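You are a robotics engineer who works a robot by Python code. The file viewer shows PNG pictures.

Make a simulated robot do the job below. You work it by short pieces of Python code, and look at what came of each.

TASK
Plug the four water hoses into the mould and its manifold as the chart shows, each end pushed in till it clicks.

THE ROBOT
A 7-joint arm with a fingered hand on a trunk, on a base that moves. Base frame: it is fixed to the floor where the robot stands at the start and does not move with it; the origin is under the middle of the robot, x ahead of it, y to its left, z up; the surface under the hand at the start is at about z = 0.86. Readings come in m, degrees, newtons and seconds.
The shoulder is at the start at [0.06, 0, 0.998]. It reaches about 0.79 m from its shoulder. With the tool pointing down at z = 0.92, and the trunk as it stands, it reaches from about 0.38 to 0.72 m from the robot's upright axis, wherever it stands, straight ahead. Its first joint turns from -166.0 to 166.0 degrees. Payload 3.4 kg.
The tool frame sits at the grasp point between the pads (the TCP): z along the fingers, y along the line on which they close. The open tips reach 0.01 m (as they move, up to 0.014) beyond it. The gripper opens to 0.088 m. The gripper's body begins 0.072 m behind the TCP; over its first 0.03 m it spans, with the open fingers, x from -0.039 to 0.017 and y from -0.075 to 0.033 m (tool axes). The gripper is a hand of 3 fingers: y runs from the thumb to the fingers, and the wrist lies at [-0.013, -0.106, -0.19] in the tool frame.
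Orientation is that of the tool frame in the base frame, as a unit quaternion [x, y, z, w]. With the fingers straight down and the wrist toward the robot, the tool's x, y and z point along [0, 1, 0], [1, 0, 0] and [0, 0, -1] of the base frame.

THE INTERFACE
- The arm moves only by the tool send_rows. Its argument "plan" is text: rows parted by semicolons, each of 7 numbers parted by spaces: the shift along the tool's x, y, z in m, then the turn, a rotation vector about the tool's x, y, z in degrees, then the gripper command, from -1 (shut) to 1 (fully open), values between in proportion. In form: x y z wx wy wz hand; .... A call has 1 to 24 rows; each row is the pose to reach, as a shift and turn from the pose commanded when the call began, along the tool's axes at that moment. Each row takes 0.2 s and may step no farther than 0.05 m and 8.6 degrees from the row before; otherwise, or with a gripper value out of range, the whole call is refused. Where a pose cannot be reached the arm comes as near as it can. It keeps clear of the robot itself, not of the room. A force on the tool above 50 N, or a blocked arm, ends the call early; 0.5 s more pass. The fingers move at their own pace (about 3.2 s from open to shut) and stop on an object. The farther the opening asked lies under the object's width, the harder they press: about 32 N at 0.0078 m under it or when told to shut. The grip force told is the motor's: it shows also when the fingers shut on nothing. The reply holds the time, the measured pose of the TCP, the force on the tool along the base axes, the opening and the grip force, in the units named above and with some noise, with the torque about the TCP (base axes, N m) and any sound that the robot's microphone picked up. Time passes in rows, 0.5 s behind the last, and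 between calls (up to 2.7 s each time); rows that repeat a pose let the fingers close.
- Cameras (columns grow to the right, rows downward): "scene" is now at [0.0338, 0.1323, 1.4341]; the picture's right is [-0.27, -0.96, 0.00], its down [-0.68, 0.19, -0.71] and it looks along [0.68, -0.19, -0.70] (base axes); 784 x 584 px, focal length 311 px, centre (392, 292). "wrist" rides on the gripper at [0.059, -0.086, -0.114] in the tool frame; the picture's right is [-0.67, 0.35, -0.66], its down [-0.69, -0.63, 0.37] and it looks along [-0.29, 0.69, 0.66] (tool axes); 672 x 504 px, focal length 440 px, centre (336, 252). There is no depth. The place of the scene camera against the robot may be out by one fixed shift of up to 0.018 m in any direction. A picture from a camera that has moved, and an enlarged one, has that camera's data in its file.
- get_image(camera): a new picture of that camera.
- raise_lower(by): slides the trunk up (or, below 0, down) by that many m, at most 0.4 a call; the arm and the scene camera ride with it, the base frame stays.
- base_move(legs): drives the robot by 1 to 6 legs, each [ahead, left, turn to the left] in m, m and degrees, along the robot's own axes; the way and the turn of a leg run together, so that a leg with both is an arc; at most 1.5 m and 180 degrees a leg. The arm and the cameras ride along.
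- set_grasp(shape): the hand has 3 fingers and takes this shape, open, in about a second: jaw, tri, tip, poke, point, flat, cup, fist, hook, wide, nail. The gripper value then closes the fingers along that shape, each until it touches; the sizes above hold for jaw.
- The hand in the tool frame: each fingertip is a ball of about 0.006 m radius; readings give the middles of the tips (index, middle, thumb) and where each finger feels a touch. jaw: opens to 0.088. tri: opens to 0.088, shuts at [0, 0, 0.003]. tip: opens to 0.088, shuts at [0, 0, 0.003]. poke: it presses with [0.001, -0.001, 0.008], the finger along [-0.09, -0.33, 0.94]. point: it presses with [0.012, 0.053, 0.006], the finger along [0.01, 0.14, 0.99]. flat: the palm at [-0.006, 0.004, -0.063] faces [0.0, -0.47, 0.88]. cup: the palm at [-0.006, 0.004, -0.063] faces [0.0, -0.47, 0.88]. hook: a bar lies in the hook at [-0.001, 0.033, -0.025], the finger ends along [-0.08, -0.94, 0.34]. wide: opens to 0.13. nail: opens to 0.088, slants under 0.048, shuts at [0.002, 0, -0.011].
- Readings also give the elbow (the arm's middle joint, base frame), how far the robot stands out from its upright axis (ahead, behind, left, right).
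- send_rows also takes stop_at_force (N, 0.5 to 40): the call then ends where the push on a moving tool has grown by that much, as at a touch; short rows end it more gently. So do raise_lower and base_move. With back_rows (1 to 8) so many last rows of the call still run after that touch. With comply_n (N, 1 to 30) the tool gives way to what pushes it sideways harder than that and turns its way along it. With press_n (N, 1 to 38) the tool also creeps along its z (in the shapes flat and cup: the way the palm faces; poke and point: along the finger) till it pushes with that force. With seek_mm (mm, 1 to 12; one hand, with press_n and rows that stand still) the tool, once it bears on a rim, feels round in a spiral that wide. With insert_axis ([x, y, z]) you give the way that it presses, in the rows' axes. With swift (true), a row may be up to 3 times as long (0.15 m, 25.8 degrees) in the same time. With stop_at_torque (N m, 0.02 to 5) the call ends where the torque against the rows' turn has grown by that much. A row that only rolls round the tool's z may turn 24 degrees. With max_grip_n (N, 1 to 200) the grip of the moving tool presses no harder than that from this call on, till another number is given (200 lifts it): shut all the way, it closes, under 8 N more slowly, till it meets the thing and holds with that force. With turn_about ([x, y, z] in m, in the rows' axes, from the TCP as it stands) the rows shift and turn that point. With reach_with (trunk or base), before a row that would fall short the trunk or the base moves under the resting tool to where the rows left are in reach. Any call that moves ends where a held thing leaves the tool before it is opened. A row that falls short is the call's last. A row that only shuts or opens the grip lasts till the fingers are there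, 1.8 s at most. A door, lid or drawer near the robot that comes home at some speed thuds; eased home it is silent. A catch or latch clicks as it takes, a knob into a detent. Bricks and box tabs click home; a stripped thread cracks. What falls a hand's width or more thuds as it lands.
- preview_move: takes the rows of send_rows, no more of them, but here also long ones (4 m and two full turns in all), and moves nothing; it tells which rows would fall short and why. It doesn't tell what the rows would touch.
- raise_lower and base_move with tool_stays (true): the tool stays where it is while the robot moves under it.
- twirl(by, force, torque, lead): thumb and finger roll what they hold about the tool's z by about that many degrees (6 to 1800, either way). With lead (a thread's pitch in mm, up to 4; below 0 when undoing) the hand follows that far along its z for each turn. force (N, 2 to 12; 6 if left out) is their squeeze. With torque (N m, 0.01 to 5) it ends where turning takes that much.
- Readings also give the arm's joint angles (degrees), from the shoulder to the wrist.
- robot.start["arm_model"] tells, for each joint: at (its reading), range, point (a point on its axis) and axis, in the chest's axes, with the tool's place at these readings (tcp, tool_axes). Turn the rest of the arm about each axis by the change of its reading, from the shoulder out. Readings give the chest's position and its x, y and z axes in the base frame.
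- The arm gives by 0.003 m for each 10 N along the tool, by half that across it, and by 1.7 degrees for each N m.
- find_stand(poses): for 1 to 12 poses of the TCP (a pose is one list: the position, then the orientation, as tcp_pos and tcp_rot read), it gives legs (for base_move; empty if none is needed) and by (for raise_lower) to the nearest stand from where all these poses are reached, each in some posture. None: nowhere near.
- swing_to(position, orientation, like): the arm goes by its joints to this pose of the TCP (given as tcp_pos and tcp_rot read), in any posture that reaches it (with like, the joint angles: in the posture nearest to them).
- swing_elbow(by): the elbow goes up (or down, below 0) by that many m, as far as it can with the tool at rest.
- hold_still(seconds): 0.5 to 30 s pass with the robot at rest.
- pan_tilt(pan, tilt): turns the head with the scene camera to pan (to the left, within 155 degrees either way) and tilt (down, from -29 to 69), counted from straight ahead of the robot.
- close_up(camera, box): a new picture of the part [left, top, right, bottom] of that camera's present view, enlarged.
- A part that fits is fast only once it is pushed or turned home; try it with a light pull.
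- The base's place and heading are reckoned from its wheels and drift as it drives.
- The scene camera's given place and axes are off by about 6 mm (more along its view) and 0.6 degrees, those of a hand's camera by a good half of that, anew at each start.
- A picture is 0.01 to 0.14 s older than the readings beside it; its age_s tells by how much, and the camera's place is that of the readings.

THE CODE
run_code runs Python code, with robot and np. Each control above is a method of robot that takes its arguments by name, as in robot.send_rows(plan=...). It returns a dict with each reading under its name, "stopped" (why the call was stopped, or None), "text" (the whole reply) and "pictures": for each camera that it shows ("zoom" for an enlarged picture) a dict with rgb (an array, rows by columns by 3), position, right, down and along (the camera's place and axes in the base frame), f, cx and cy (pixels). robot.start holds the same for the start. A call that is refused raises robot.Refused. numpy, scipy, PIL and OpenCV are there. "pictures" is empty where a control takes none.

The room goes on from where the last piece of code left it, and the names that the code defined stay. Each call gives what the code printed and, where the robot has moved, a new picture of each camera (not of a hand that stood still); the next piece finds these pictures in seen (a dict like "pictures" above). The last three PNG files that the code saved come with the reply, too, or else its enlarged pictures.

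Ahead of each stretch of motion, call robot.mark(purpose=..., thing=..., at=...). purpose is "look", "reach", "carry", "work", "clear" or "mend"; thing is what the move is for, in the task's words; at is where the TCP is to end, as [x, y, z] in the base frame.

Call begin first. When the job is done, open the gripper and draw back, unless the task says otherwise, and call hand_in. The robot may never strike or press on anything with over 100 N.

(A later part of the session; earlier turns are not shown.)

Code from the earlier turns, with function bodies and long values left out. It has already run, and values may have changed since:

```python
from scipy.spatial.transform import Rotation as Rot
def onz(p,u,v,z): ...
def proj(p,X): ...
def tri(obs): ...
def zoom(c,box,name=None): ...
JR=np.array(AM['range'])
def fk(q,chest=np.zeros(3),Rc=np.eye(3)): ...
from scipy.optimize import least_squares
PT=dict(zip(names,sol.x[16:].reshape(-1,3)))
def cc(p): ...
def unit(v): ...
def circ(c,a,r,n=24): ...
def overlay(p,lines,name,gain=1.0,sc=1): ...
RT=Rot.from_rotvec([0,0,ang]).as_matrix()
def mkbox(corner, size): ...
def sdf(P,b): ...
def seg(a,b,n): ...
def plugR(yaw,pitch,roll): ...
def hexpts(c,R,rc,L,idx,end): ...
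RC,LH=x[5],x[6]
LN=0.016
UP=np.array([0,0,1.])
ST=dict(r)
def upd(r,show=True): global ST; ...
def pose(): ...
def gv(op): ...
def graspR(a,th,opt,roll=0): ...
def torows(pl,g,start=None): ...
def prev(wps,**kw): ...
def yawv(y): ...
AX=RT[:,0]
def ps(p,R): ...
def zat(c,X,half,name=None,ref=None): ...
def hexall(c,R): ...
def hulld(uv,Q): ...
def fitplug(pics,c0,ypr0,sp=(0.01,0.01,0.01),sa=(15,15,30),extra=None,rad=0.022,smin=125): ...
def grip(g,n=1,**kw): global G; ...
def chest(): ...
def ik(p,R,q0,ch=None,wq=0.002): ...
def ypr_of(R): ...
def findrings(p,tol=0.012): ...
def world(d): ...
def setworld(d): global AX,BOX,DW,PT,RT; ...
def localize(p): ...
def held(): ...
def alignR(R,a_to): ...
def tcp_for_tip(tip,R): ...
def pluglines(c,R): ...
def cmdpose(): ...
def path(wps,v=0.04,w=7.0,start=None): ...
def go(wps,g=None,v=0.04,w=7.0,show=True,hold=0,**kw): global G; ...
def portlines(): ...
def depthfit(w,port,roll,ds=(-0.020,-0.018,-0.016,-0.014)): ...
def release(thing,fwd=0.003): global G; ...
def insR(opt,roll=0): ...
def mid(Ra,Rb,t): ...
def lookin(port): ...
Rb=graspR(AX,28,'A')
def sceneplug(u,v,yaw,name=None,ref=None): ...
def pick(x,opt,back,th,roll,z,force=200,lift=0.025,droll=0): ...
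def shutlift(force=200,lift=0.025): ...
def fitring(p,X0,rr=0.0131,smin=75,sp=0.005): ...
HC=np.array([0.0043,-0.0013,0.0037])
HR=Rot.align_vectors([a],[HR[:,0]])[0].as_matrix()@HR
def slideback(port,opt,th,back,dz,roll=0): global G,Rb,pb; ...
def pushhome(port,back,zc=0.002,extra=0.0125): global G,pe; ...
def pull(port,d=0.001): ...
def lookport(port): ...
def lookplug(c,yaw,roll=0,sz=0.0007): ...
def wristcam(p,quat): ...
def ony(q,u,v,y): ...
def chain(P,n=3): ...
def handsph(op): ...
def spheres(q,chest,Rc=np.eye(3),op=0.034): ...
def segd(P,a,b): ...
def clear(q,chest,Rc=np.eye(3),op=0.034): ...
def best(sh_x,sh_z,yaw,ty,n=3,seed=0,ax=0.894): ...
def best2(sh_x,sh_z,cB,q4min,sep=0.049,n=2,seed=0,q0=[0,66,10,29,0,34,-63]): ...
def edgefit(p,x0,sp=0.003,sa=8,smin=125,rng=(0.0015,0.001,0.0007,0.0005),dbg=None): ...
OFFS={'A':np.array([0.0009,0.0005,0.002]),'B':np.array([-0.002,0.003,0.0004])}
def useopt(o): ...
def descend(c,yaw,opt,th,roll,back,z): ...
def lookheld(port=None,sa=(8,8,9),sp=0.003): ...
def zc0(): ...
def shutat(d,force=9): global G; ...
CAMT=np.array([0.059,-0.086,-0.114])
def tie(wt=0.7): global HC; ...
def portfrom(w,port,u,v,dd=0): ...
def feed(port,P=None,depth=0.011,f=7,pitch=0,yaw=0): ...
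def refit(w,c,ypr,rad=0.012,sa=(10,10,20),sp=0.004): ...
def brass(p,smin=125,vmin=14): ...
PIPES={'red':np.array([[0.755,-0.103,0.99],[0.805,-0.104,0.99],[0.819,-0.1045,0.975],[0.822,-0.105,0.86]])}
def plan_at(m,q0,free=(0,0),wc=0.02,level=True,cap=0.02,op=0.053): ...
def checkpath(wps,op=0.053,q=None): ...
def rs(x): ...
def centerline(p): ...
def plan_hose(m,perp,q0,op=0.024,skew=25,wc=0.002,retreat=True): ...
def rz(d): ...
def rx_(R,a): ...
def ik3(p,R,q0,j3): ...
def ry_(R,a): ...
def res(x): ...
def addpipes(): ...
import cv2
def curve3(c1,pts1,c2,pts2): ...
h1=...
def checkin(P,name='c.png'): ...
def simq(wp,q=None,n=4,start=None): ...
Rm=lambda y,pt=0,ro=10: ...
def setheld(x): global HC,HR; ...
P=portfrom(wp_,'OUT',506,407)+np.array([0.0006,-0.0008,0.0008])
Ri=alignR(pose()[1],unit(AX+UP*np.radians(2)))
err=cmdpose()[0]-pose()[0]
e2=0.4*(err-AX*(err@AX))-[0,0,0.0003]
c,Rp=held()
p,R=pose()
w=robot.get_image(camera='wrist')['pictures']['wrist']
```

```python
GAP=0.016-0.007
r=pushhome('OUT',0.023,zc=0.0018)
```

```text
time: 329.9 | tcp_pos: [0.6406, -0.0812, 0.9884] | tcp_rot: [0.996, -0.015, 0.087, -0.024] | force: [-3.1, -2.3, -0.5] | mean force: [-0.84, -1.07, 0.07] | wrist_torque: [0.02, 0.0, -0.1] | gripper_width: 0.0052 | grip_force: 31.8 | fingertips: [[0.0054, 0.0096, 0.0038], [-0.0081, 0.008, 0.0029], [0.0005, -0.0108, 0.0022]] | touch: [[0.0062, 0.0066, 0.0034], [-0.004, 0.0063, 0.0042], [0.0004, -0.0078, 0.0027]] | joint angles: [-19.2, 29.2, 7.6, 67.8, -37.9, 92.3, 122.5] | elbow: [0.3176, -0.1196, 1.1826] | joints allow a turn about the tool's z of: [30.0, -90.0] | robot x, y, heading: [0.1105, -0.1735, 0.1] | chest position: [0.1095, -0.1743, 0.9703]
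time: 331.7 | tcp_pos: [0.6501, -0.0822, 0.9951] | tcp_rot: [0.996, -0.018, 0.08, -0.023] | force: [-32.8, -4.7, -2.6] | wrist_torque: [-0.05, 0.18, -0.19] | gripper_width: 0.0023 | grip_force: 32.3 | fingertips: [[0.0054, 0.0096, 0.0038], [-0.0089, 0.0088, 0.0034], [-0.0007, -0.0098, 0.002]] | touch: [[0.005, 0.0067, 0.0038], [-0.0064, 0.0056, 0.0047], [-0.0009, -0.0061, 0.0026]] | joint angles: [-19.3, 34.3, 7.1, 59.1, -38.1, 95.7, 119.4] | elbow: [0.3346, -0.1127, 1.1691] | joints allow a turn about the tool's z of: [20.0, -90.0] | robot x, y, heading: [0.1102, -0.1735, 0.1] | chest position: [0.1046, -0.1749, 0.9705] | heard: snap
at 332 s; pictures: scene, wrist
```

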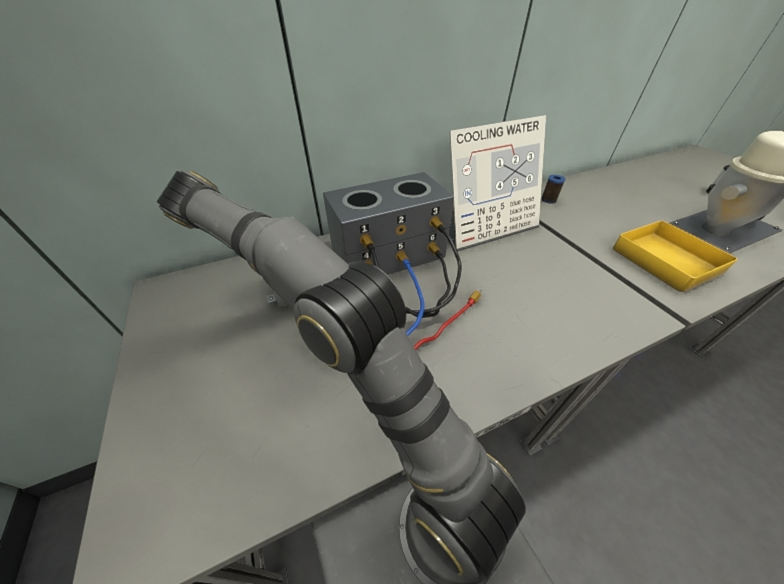

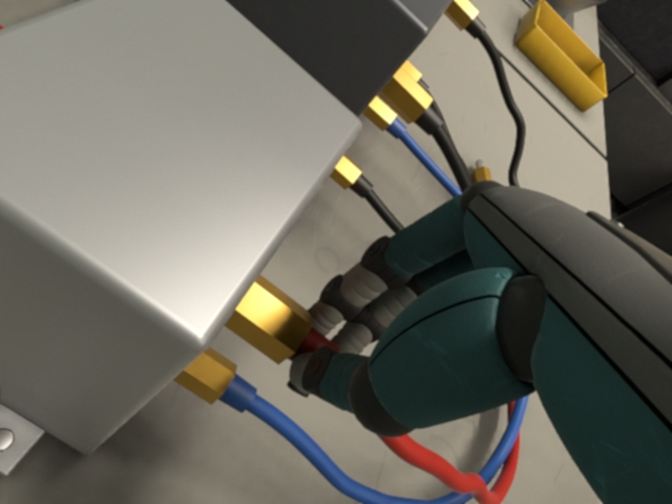

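```python
r=pull('OUT',0.005)
SM=125;xr=sceneplug(475,297,-60,'b.png')
useopt('A');addpipes();PIPES['p1']=np.vstack([PT['1'],h1[:,:3]])
ch0=chest()
def ikc(p,R,q0,j3,ch):
    def f(q):
        pp,RR,_,_=fk(q,*ch);return np.r_[(pp-p)*100,Rot.from_matrix(RR.T@R).as_rotvec()*20,(q[2]-j3)*0.1]
    s=least_squares(f,np.clip(np.array(q0,float),JR[:,0]+.1,JR[:,1]-.1),bounds=(JR[:,0],JR[:,1]));return s.x,np.linalg.norm(s.fun[:6])/100
for dy in (-0.12,-0.2,-0.25):
  for th in (-7,-3,2):
    for roll in (-10,0):
        ch=(ch0[0]+[0,dy,0],ch0[1]);Ri=graspR(AX,th,'A',roll);pi_=PT['2']-(0.014+0.007+0.003)*AX-0.003*Ri[:,2]
        q,e=ikc(pi_,Ri,[10,45,0,45,30,100,-110],0,ch);cl=clear(q,*ch,op=0.016)[2]
        print(dy,th,roll,q.round(),round(e,4),{k:round(v,4) for k,v in sorted(cl.items(),key=lambda kv:kv[1])[:3]})
```

```text
time: 333.0 | tcp_pos: [0.649, -0.0823, 0.9941] | tcp_rot: [0.996, -0.015, 0.089, -0.024] | force: [8.1, -2.0, 0.6] | wrist_torque: [-0.01, -0.02, -0.08] | gripper_width: 0.0023 | grip_force: 31.7 | fingertips: [[0.0061, 0.0084, 0.0037], [-0.0089, 0.0088, 0.0034], [0.0005, -0.0108, 0.0027]] | touch: [[0.0063, 0.0056, 0.0044], [-0.0039, 0.0064, 0.004], [0.0002, -0.007, 0.0041]] | joint angles: [-19.3, 30.5, 7.1, 64.9, -38.0, 93.1, 121.4] | elbow: [0.3214, -0.1192, 1.1778] | joints allow a turn about the tool's z of: [30.0, -90.0] | robot x, y, heading: [0.1109, -0.1734, 0.1] | chest position: [0.1101, -0.173, 0.9716]
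edges 117 inliers 116 sd [0.2 0.2 0.3 0.1 0.2 0.2]
scene plug [  0.5085  -0.4643   0.8695 -62.6827   3.0935  -0.1832]
-0.12 -7 -10 [ 14.  60.   0.  14.  28. 115. -90.] 0.0051 {('fing', 'mould'): 0.003, ('palm', 'mould'): 0.0053, ('fing', 'p1'): 0.0355}
-0.12 -7 0 [ 18.  60.   0.  16.  38. 115. -91.] 0.0069 {('fing', 'mould'): 0.0047, ('palm', 'mould'): 0.0094, ('wrist', 'chart'): 0.017}
-0.12 -3 -10 [ 14.  51.   0.  28.  27. 108. -95.] 0.0 {('fing', 'mould'): 0.0031, ('palm', 'mould'): 0.0079, ('fing', 'p1'): 0.0369}
-0.12 -3 0 [ 18.  56.   0.  24.  37. 111. -95.] 0.0 {('fing', 'mould'): 0.0039, ('palm', 'mould'): 0.0118, ('wrist', 'chart'): 0.0157}
-0.12 2 -10 [  15.   42.    0.   43.   27.   98. -101.] 0.0 {('fing', 'mould'): 0.0074, ('palm', 'mould'): 0.0122, ('fing', 'p1'): 0.0376}
-0.12 2 0 [  18.   45.    0.   41.   37.  101. -103.] 0.0 {('fing', 'mould'): 0.0074, ('palm', 'mould'): 0.0157, ('wrist', 'chart'): 0.017}
-0.2 -7 -10 [  5.  51.   0.  30.  28. 106. -85.] 0.0 {('fing', 'mould'): -0.0009, ('palm', 'mould'): 0.0052, ('fing', 'p1'): 0.0364}
-0.2 -7 0 [  9.  50.   0.  33.  37. 105. -88.] 0.0 {('fing', 'mould'): 0.0007, ('palm', 'mould'): 0.0093, ('wrist', 'chart'): 0.0159}
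-0.2 -3 -10 [  5.  43.   0.  42.  27.  99. -90.] 0.0 {('fing', 'mould'): 0.0031, ('palm', 'mould'): 0.0079, ('fing', 'p1'): 0.0369}
-0.2 -3 0 [  9.  44.   0.  44.  37.  99. -93.] 0.0 {('fing', 'mould'): 0.0039, ('palm', 'mould'): 0.0118, ('wrist', 'chart'): 0.0157}
-0.2 2 -10 [  6.  37.  -0.  52.  27.  91. -95.] 0.0 {('fing', 'mould'): 0.0074, ('palm', 'mould'): 0.0122, ('fing', 'p1'): 0.0376}
-0.2 2 0 [ 10.  38.   0.  54.  37.  92. -99.] 0.0 {('fing', 'mould'): 0.0074, ('palm', 'mould'): 0.0157, ('wrist', 'chart'): 0.0166}
-0.25 -7 -10 [ -0.  49.   0.  33.  28. 102. -81.] 0.0 {('fing', 'mould'): -0.0009, ('palm', 'mould'): 0.0052, ('fing', 'p1'): 0.0364}
-0.25 -7 0 [  4.  47.   0.  39.  37. 100. -85.] 0.0 {('fing', 'mould'): 0.0007, ('palm', 'mould'): 0.0093, ('wrist', 'chart'): 0.0157}
-0.25 -3 -10 [ -0.  42.   0.  44.  27.  95. -85.] 0.0 {('fing', 'mould'): 0.0031, ('palm', 'mould'): 0.0079, ('fing', 'p1'): 0.0369}
-0.25 -3 0 [  4.  41.   0.  48.  37.  94. -90.] 0.0 {('fing', 'mould'): 0.0039, ('palm', 'mould'): 0.0118, ('wrist', 'chart'): 0.0158}
-0.25 2 -10 [ -0.  36.   0.  54.  27.  88. -90.] 0.0 {('fing', 'mould'): 0.0074, ('palm', 'mould'): 0.0122, ('fing', 'p1'): 0.0376}
-0.25 2 0 [  4.  36.   0.  57.  37.  88. -95.] 0.0 {('fing', 'mould'): 0.0074, ('palm', 'mould'): 0.0157, ('wrist', 'chart'): 0.017}
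at 333 s; pictures: scene, wrist, b.png
```

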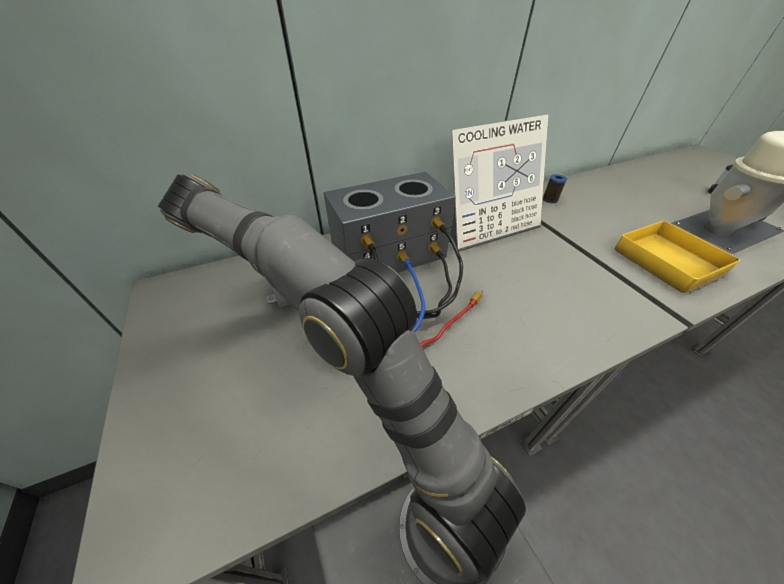

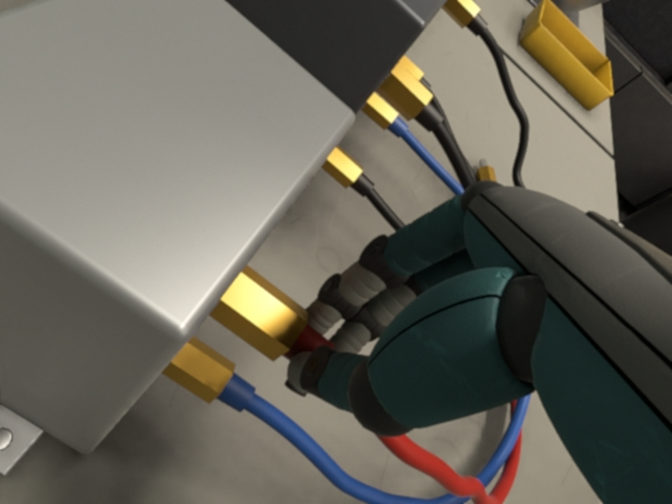

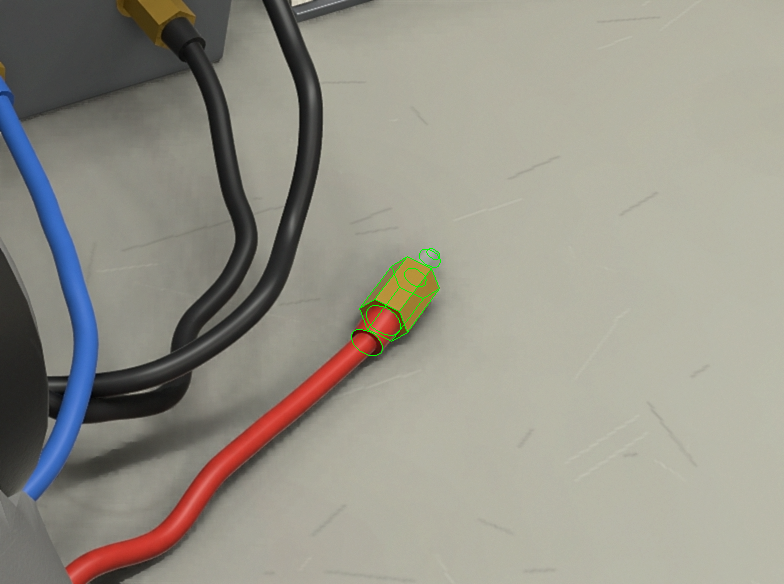

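```python
s=seen['scene'];print('leg foot',onz(cc(s),535,447,0.0).round(3),onz(cc(s),522,443,0.0).round(3),'seam',onz(cc(s),690,325,0.86).round(3))
zoom('scene',[380,330,720,583],'a.png')
sz=zat('scene',onz(cc(s),475,297,0.8685),66,ref=s)
h3=curve3(cc(seen['wrist']),[(472,17),(490,45),(510,95),(520,130),(514,180)],cc(sz),[(262,-20),(275,0),(308,90),(305,180),(283,265),(230,335),(130,378)]);print(h3.round(4))
```

```text
leg foot [ 0.293 -0.814  0.   ] [ 0.33  -0.775  0.   ] seam [ 0.241 -0.849  0.86 ]
[[ 0.636  -0.4697  0.9633  0.02  ]
 [ 0.6134 -0.4532  0.9707  0.0097]
 [ 0.5735 -0.4396  0.9645  0.0003]
 [ 0.5431 -0.4287  0.9507  0.0002]
 [ 0.5132 -0.4065  0.9196  0.0002]]
at 333 s; pictures: a.png
```

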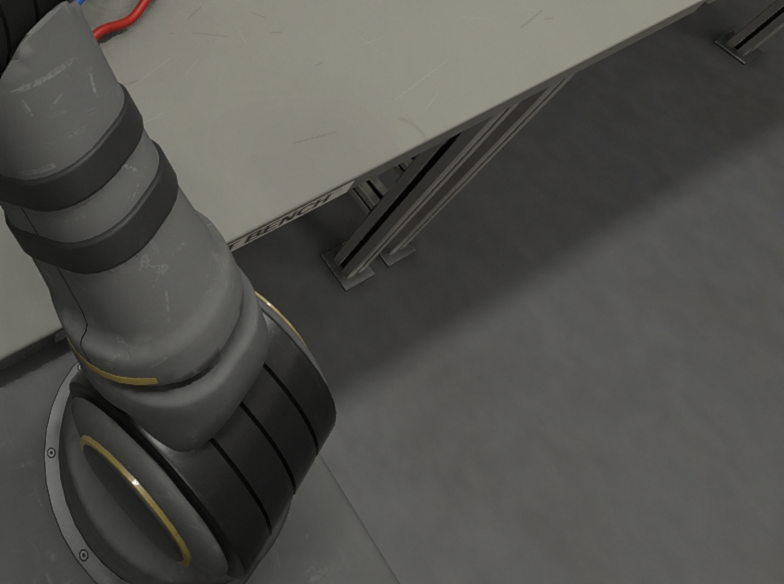

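```python
PIPES['p3']=np.vstack([PT['3'],PT['3']+[-0.05,0,-0.002],h3[2:,:3],[0.50,-0.37,0.895]])
c=xr[:3];yaw=xr[3]
for dy in (0,-8):
  for th in (3,7):
    for roll in (-6,-10):
        ch=(ch0[0]+[-0.005,-0.19,0],ch0[1]);Rg=graspR(yawv(yaw+dy),th,'A',roll);pg=np.r_[(c-0.003*yawv(yaw))[:2],0.8725]
        q,e=ikc(pg,Rg,[10,10,0,115,30,30,-50],0,ch);cl=clear(q,*ch,op=0.032)[2]
        print(dy,th,roll,q.round(),round(e,4),{k:round(v,4) for k,v in sorted(cl.items(),key=lambda kv:kv[1])[:3]})
```

```text
0 3 -6 [ 28.  -0.  -0. 127.  39.  39. -84.] 0.0 {('fing', 'p3'): 0.0005, ('palm', 'p3'): 0.0025, ('fing', 'p6'): 0.0101}
0 3 -10 [ 25.   1.  -0. 125.  32.  40. -76.] 0.0 {('palm', 'p3'): -0.0009, ('fing', 'p3'): -0.0002, ('fing', 'p6'): 0.0079}
0 7 -6 [ 26.  -3.  -0. 130.  39.  35. -85.] 0.0 {('fing', 'p3'): -0.0023, ('palm', 'p3'): 0.0, ('fing', 'p6'): 0.0105}
0 7 -10 [ 24.  -2.  -0. 127.  30.  36. -76.] 0.0 {('palm', 'p3'): -0.0037, ('fing', 'p3'): -0.0031, ('fing', 'p6'): 0.0085}
-8 3 -6 [ 26.  -2.  -0. 130.  37.  34. -75.] 0.0 {('fing', 'p3'): 0.0034, ('palm', 'p3'): 0.0039, ('fing', 'p6'): 0.0093}
-8 3 -10 [ 24.  -1.  -0. 127.  29.  36. -66.] 0.0 {('palm', 'p3'): 0.0013, ('fing', 'p3'): 0.0034, ('fing', 'p6'): 0.0071}
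-8 7 -6 [ 24.  -4.  -0. 132.  35.  30. -74.] 0.0 {('fing', 'p3'): 0.0002, ('palm', 'p3'): 0.0007, ('fing', 'p6'): 0.0089}
-8 7 -10 [ 22.  -3.  -0. 129.  26.  32. -64.] 0.0 {('palm', 'p3'): -0.002, ('fing', 'p3'): 0.0004, ('fing', 'p6'): 0.0068}
at 333 s; pictures: none, as the robot has not moved
```

```python
Rg=graspR(yawv(yaw-4),6,'A',-10);p0=cmdpose()[0]
wp=[(p0+[-0.008,0,0.032],Rb),([0.60,-0.11,1.05],graspR(yawv(45),6,'B',8)),([0.56,-0.2,1.045],graspR(yawv(85),0,'B',12)),([0.515,-0.295,1.02],Rg)]
cl=checkpath(wp,op=0.034);simq(wp,n=6);prev(wp)
if cl>0.008:
    release('red hose end in port OUT',fwd=0.004)
    robot.mark(purpose='reach',thing='other red hose end',at=(c+[0,0,0.003]).tolist())
    r=go(wp,v=0.04,w=7.5)
    r=upd(robot.base_move(legs=[[-0.005,-0.19,0]]))
    s6=zoom('scene',[190,170,420,330],'a.png')
```

```text
worst (0.0296, ('fing', 'man'), array([ 0.647, -0.082,  1.001])) end q [  6.  -8. -19. 106.  16.  61. -57.]
[ 0.65 -0.08  1.  ] [-19.  30.   7.  65. -38.  94. 121.] 0.0
[ 0.63 -0.08  1.03] [-18.  22.   9.  70. -37.  92. 111.] 0.0
[ 0.61 -0.09  1.05] [-13.  12.  10.  80. -34.  81.  93.] 0.0
[ 0.6  -0.11  1.05] [ -8.   5.   9.  88. -26.  71.  71.] 0.0
[ 0.59 -0.14  1.05] [ -3.  -1.   6.  93. -17.  64.  45.] 0.0
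[ 0.57 -0.18  1.05] [ 0. -4. -1. 97. -5. 61. 13.] 0.0
[ 0.55 -0.23  1.04] [  3.  -7.  -8. 100.   5.  61. -17.] 0.0
[ 0.52 -0.28  1.02] [  5.  -9. -17. 105.  14.  60. -48.] 0.0
end [  6.  -8. -19. 106.  16.  61. -57.] 0.0
20 rows: every row is in reach
fingertips at the last pose, as now bent (base frame): [[0.516, -0.284, 1.013], [0.521, -0.298, 1.016], [0.502, -0.297, 1.019]]
time: 338.4 | tcp_pos: [0.5152, -0.2959, 1.0203] | tcp_rot: [0.544, 0.833, -0.099, -0.004] | force: [-0.1, 0.2, 0.1] | wrist_torque: [0.0, 0.01, 0.02] | gripper_width: 0.0356 | grip_force: 0.1 | fingertips: [[0.0049, 0.023, 0.0024], [-0.0096, 0.0227, 0.0028], [-0.0009, -0.0235, 0.0017]] | joint angles: [7.6, -7.9, -17.8, 105.2, 16.6, 61.3, -56.7] | elbow: [0.164, -0.1828, 1.2349] | joints allow a turn about the tool's z of: [160.0, -80.0] | robot x, y, heading: [0.1105, -0.1735, 0.1] | chest position: [0.1078, -0.1754, 0.9708]
time: 340.0 | tcp_pos: [0.5109, -0.4881, 1.0196] | tcp_rot: [0.545, 0.833, -0.1, -0.004] | force: [0.6, -0.3, -0.3] | wrist_torque: [0.01, -0.05, 0.04] | gripper_width: 0.0356 | grip_force: 0.1 | fingertips: [[0.0049, 0.023, 0.0024], [-0.0096, 0.0227, 0.0028], [-0.0009, -0.0235, 0.0017]] | joint angles: [7.6, -7.9, -17.7, 105.1, 16.6, 61.3, -56.6] | elbow: [0.1594, -0.3768, 1.235] | robot x, y, heading: [0.1033, -0.3685, 0.0] | chest position: [0.1045, -0.3654, 0.9707]
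at 340 s; pictures: scene, wrist, a.png
```

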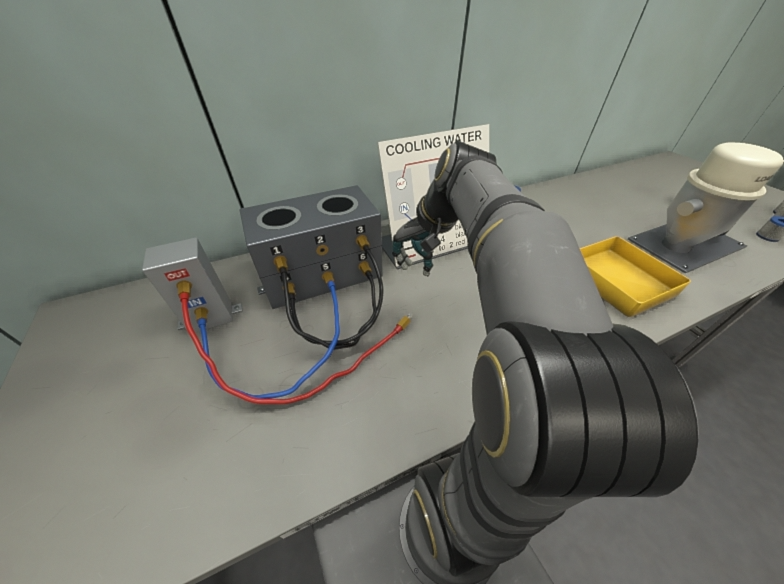

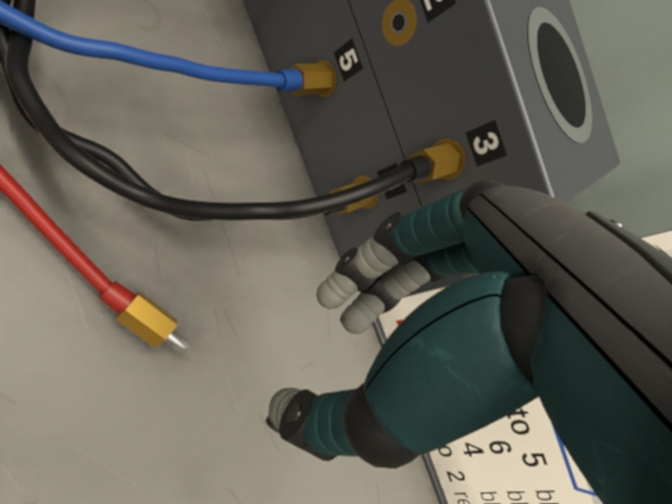

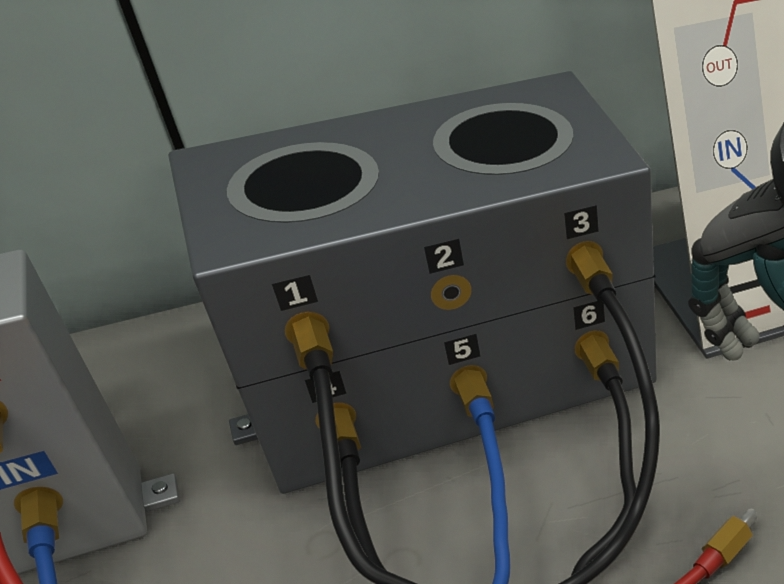

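```python
setworld(DW)
sp_=zat('scene',PT['2'],66);wq_=zoom('wrist',[340,0,460,90])
def darkc(p,X,rad=40):
    g=cv2.GaussianBlur(p['rgb'].astype(np.float32),(0,0),1.2);u,v=proj(cc(p),X);hsv=cv2.cvtColor(p['rgb'],cv2.COLOR_RGB2HSV)
    m=((hsv[...,1]>110)&(hsv[...,0]>10)&(hsv[...,0]<32)&(hsv[...,2]>50)).astype(np.uint8);cs,_=cv2.findContours(m,cv2.RETR_EXTERNAL,cv2.CHAIN_APPROX_NONE)
    cs=[k for k in cs if len(k)>60];k=min(cs,key=lambda k:np.linalg.norm(k[:,0].mean(0)-[u,v]));k=k[k[:,0,1]>1];e=cv2.fitEllipse(k);return np.array(e[0])+0.5
us,uw=darkc(sp_,PT['2']),darkc(wq_,PT['2']);print(us,uw)
P2,e=tri([(cc(sp_),*us),(cc(wq_),*uw)]);print(P2,e,'old',PT['2'],'scene on old z',onz(cc(sp_),*us,PT['2'][2]),'wrist on old z',onz(cc(wq_),*uw,PT['2'][2]),OFFS)
overlay(sp_,portlines(),'b.png',1.4);overlay(wq_,portlines(),'c.png',1.4)
xs=sceneplug(404,323,-63)
xr=lookplug(np.r_[xs[:2],0.8695],xs[3])
```

```text
[394.8218 290.6125] [332.6738 123.8391]
[ 0.6835 -0.3538  0.9883] [0.0014609054621688817, 0.0014609054621688032] old [ 0.6809 -0.3522  0.9882] scene on old z [ 0.6812 -0.3532  0.9882] wrist on old z [ 0.6865 -0.3534  0.9882] {'A': array([0.0009, 0.0005, 0.002 ]), 'B': array([-0.002 ,  0.003 ,  0.0004])}
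edges 153 inliers 129 sd [0.2 0.1 0.3 0.2 0.3 0.2]
scene plug [  0.5092  -0.4658   0.8694 -62.9694   2.8994  -1.9365]
edges 177 inliers 172 sd [0.1 0.  0.2 0.2 0.2 0.3]
edges 163 inliers 162 sd [0.1 0.  0.3 0.1 0.4 0.2]
plug on table [  0.5113  -0.4675   0.8708 -62.5983   2.3868   0.1557]
at 340 s; pictures: b.png, c.png, a.png
```

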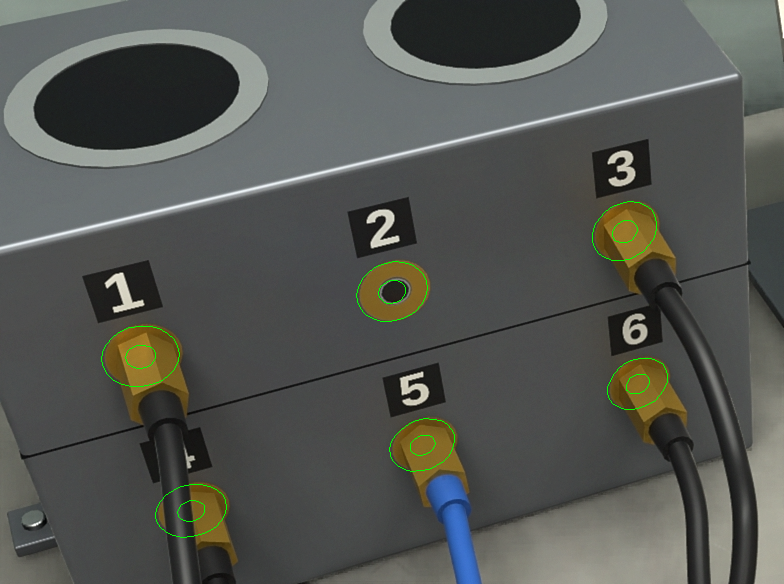

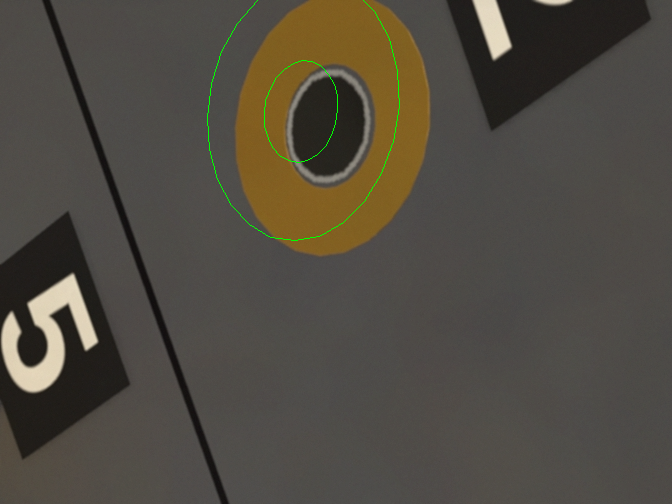

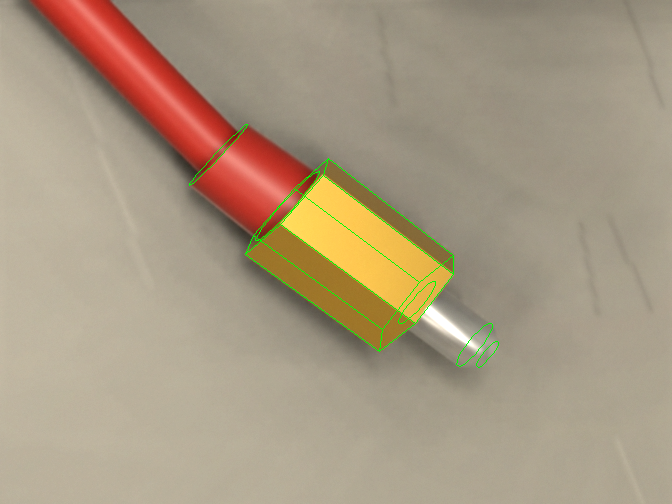

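```python
useopt('A');PT['2']=PT['2']+[0.0005,-0.001,0]
c=np.r_[(xs[:2]+xr[:2])/2+[0.0008,-0.0003],0.87];yaw=xr[3]
Rg=graspR(yawv(yaw-3),7,'A',-10);pg=np.r_[(c-0.0035*yawv(yaw)+0.0005*Rg[:,1])[:2],0.8755]
wp=[(pg+[0.0,-0.02,0.06],Rg),(pg+[0,-0.006,0.018],Rg),(pg,Rg)]
checkpath(wp,op=0.032)
r=go(wp,v=0.025,g=gv(0.031))
wz=zat('wrist',c,100);x=refit(wz,c,xr[3:],sa=(3,3,3),sp=0.002);print(x);setheld(x);print(HC,HR[:,0],zc0());overlay(wz,pluglines(x[:3],plugR(*x[3:])),'a.png',1.4)
p,R=pose();cH,Rp=held();print([(Rp.T@(p+R@t-cH)).round(4) for t in np.array(ST['fingertips'])])
```

```text
worst (-0.0037, ('fing', 'p3'), array([ 0.51 , -0.465,  0.881])) end q [  5.  -2. -18. 127.  27.  35. -70.]
time: 342.2 | tcp_pos: [0.5102, -0.4652, 0.8754] | tcp_rot: [0.535, 0.838, -0.106, 0.005] | force: [0.5, -0.1, -0.2] | wrist_torque: [0.01, 0.05, -0.02] | gripper_width: 0.0321 | grip_force: 0.0 | fingertips: [[0.0053, 0.0224, 0.0027], [-0.0087, 0.0222, 0.0032], [0.0001, -0.0224, 0.0015]] | joint angles: [5.2, -1.7, -17.6, 126.8, 27.2, 34.6, -70.0] | elbow: [0.188, -0.3801, 1.2344] | joints allow a turn about the tool's z of: [20.0, -170.0] | robot x, y, heading: [0.1034, -0.3683, 0.0] | chest position: [0.1046, -0.3656, 0.9707]
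edges 146 inliers 140 sd [0.1 0.1 0.2 0.1 0.2 0.1]
[  0.5096  -0.4654   0.8701 -63.04     3.1951  -0.6423]
[-0.001  -0.0008  0.0053] [-0.9975  0.0365  0.0609] 0.0052370394286766556
[array([-0.0056,  0.0235, -0.0017]), array([ 0.0083,  0.0228, -0.0012]), array([-0.0022, -0.0206,  0.0072])]
at 342 s; pictures: scene, wrist, a.png
```

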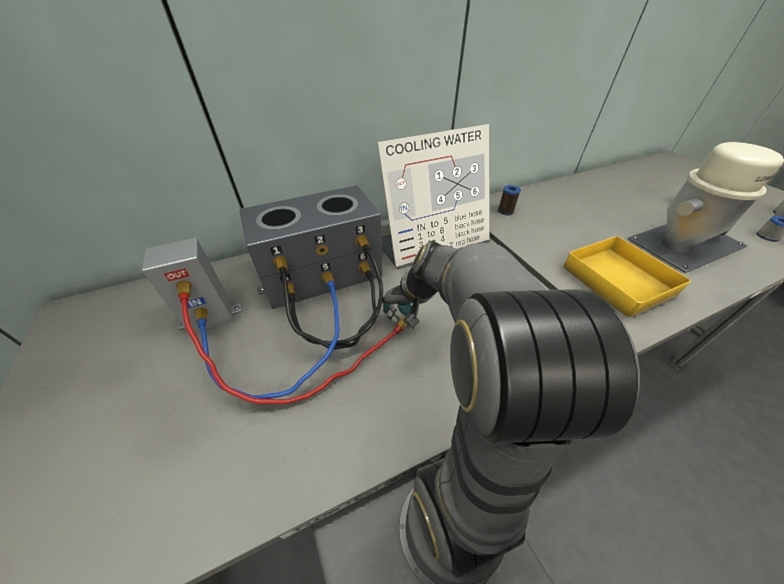

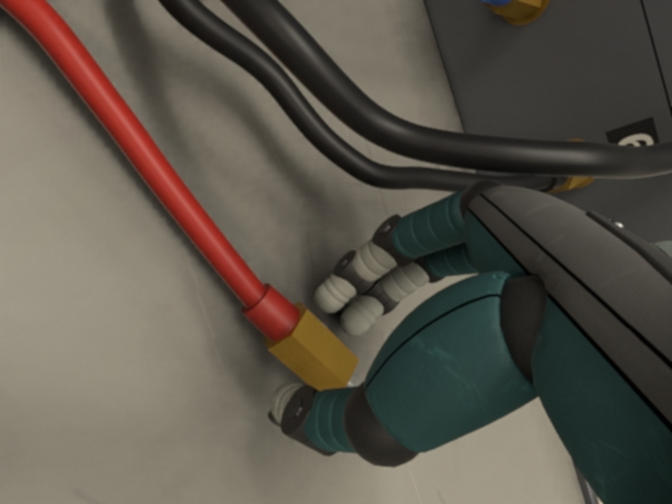

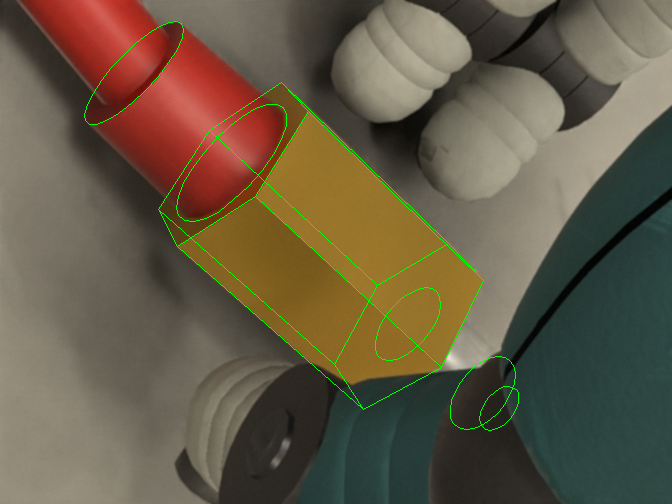

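```python
r=shutat(-0.003*yawv(yaw)+np.array([0,0,-0.002]),9)
setheld(np.r_[x[:3],xr[3:]]);w10,s10=lookheld(sa=(8,8,20));tie()
```

```text
time: 344.3 | tcp_pos: [0.5101, -0.4624, 0.8748] | tcp_rot: [0.535, 0.838, -0.106, 0.006] | force: [0.6, -0.7, 1.3] | mean force: [0.19, -0.15, 0.27] | wrist_torque: [0.01, -0.03, -0.01] | gripper_width: 0.0148 | grip_force: 9.1 | fingertips: [[0.0061, 0.0118, 0.0035], [-0.0098, 0.0111, 0.0028], [-0.0004, -0.014, 0.0023]] | touch: [[0.0059, 0.0088, 0.0046], [-0.0084, 0.008, 0.0052], [0.0013, -0.0105, 0.0041]] | joint angles: [5.0, -1.9, -17.3, 127.3, 27.2, 34.0, -69.7] | elbow: [0.1869, -0.381, 1.2327] | joints allow a turn about the tool's z of: [10.0, -170.0] | robot x, y, heading: [0.1034, -0.3683, 0.0] | chest position: [0.1045, -0.3657, 0.9707]
edges 93 inliers 93 sd [0.2 0.1 0.4 0.2 0.3 0.2]
plug [  0.5075  -0.4663   0.8699 -64.885    0.1524  -0.3945] in tool [-0.0021 -0.0038  0.005 ] [-0.9926  0.0141  0.1202] z at x=0: 0.0048
tied by 1.6 mm [-0.003  -0.0026  0.0067] z at x=0: 0.0064
at 344 s; pictures: scene, wrist, a.png, b.png
```

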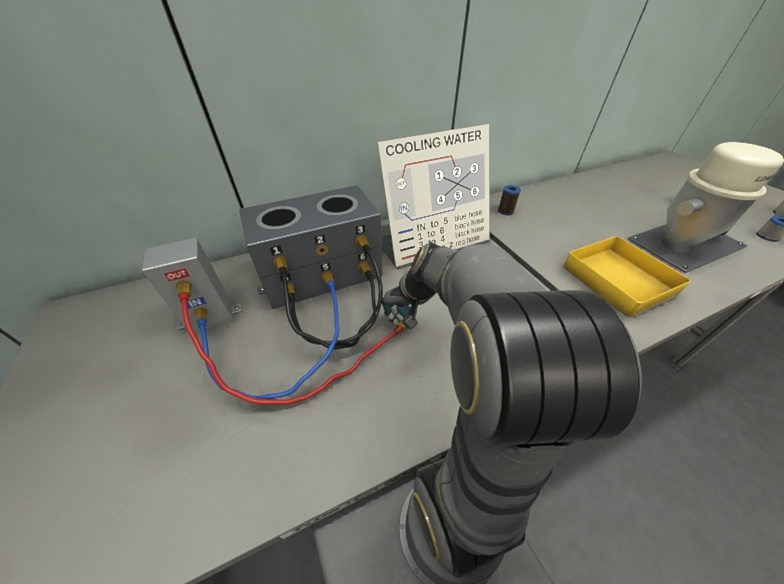

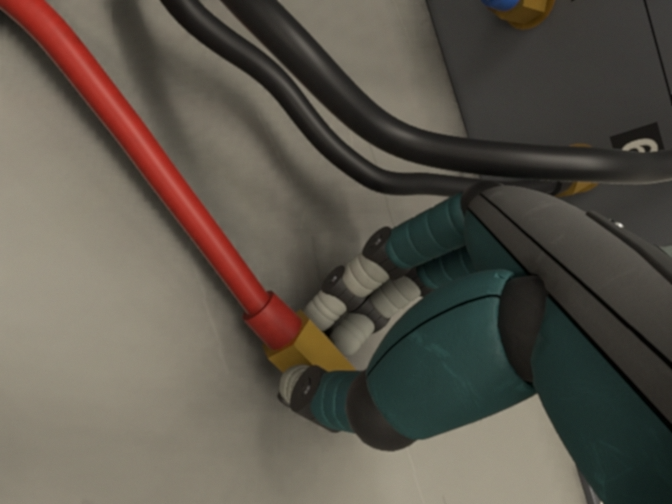

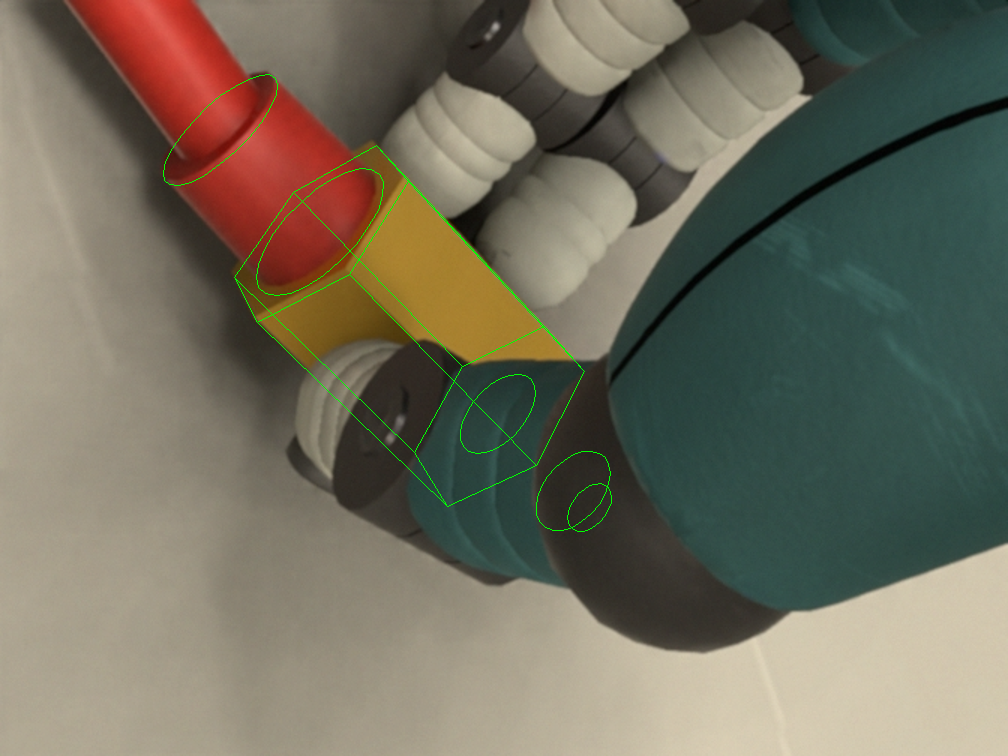

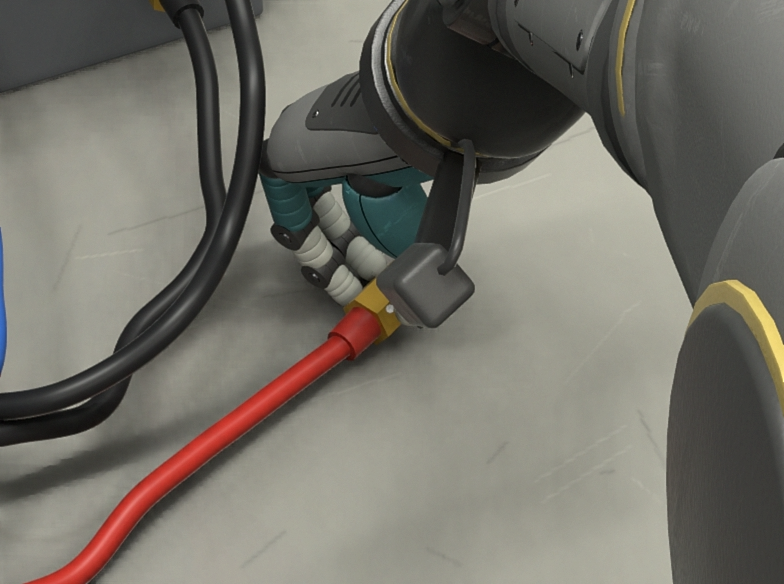

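```python
st=cmdpose();G=gv(0.025);Rg=graspR(yawv(yaw-2),5,'A',-11)
pn=st[0]+[0,0,-0.0021]
upd(robot.send_rows(plan=torows([(st[0],st[1]),(pn,Rg),(pn,Rg)],G,st)))
wz=zat('wrist',c,100);x=refit(wz,x[:3],xr[3:],sa=(3,3,3),sp=0.002);print(x);setheld(x);print(HC,HR[:,0],zc0());overlay(wz,pluglines(x[:3],plugR(*x[3:])),'a.png',1.4)
p,R=pose();cH,Rp=held();print([(Rp.T@(p+R@t-cH)).round(4) for t in np.array([[0.0055,0.0135,0.0033],[-0.0095,0.0135,0.003],[0,-0.014,0.0022]])])
```

```text
time: 346.4 | tcp_pos: [0.51, -0.4631, 0.8741] | tcp_rot: [0.53, 0.842, -0.103, -0.013] | force: [0.6, 0.5, 2.9] | wrist_torque: [0.05, -0.06, -0.02] | gripper_width: 0.0233 | grip_force: 0.1 | fingertips: [[0.0061, 0.0167, 0.0028], [-0.0089, 0.0163, 0.0034], [0.0001, -0.0197, 0.003]] | touch: [[0.0091, 0.0168, 0.0102], -, -] | joint angles: [5.4, -0.2, -17.8, 125.5, 28.2, 37.0, -70.6] | elbow: [0.1977, -0.378, 1.2316] | joints allow a turn about the tool's z of: [20.0, -160.0] | robot x, y, heading: [0.1034, -0.3683, 0.0] | chest position: [0.1044, -0.3656, 0.9707]
edges 114 inliers 101 sd [0.2 0.1 0.2 0.2 0.4 0.1]
[  0.5078  -0.4652   0.8694 -64.4202   5.1588  -1.41  ]
[-0.0025 -0.0032  0.0044] [-1.     -0.0093 -0.001 ] 0.004368204503590057
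[array([-0.0082,  0.0166, -0.0017]), array([ 0.0068,  0.0168, -0.0014]), array([-0.0024, -0.0103,  0.0039])]
at 346 s; pictures: scene, wrist, a.png
```

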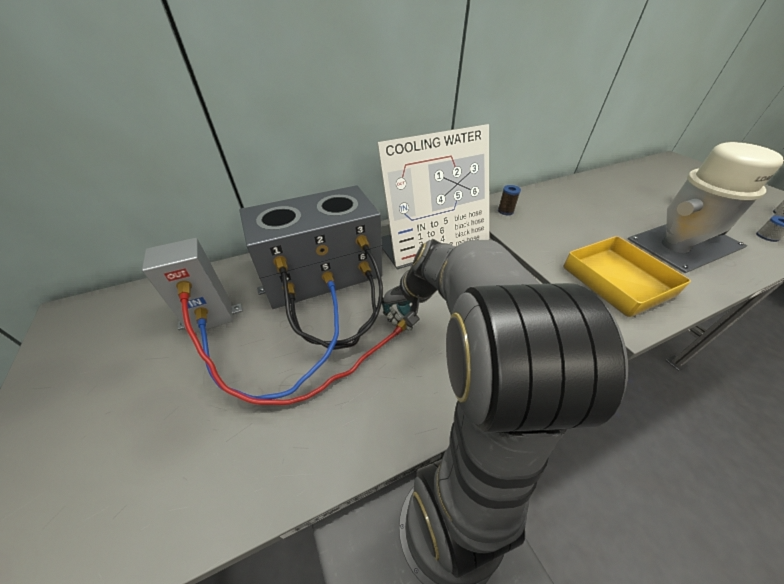

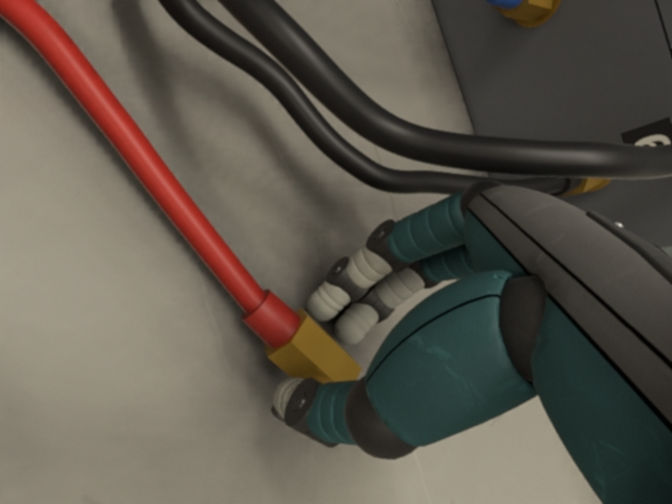

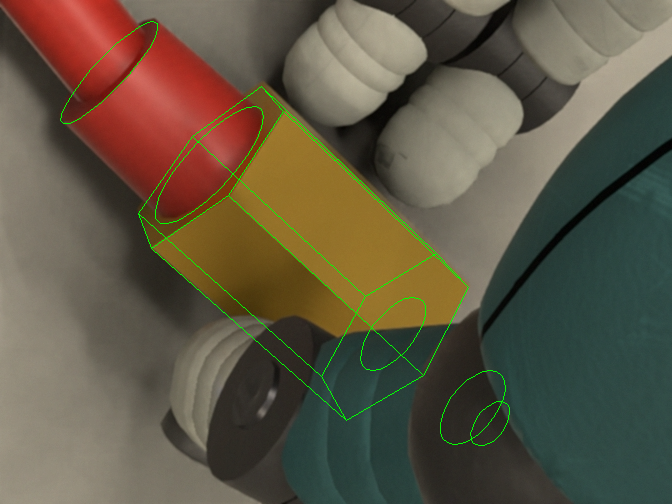

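```python
st=cmdpose();G=-1;Rg=graspR(yawv(yaw-2),3.5,'A',-11)
r=upd(robot.send_rows(plan=torows([(st[0]+[0,0,-0.0003],Rg)]*6,G,st),max_grip_n=9))
w10,s10=lookheld(sa=(8,8,20));tie()
```

```text
time: 347.7 | tcp_pos: [0.5099, -0.4617, 0.872] | tcp_rot: [0.528, 0.843, -0.098, -0.023] | force: [-0.2, 0.5, 3.4] | mean force: [0.38, 0.11, 2.62] | wrist_torque: [0.01, 0.01, -0.03] | gripper_width: 0.0159 | grip_force: 9.3 | fingertips: [[0.0053, 0.012, 0.0027], [-0.0092, 0.0126, 0.0033], [-0.0003, -0.0137, 0.0018]] | touch: [[0.0056, 0.0087, 0.0042], [-0.0097, 0.0088, 0.0016], [0.0001, -0.0098, 0.0024]] | joint angles: [5.6, 0.8, -18.0, 124.6, 29.2, 38.3, -71.4] | elbow: [0.1993, -0.3817, 1.2319] | joints allow a turn about the tool's z of: [20.0, -160.0] | robot x, y, heading: [0.1034, -0.3683, 0.0] | chest position: [0.1045, -0.3656, 0.9707]
edges 82 inliers 67 sd [0.2 0.1 0.4 0.2 0.5 0.2]
plug [  0.5109  -0.4675   0.8648 -65.2615   5.2525   1.6034] in tool [-0.0046 -0.0007  0.0061] [-0.9993 -0.0307 -0.0215] z at x=0: 0.0062
tied by -1.1 mm [-0.0041 -0.0015  0.0051] z at x=0: 0.0052
at 348 s; pictures: scene, wrist, a.png, b.png
```

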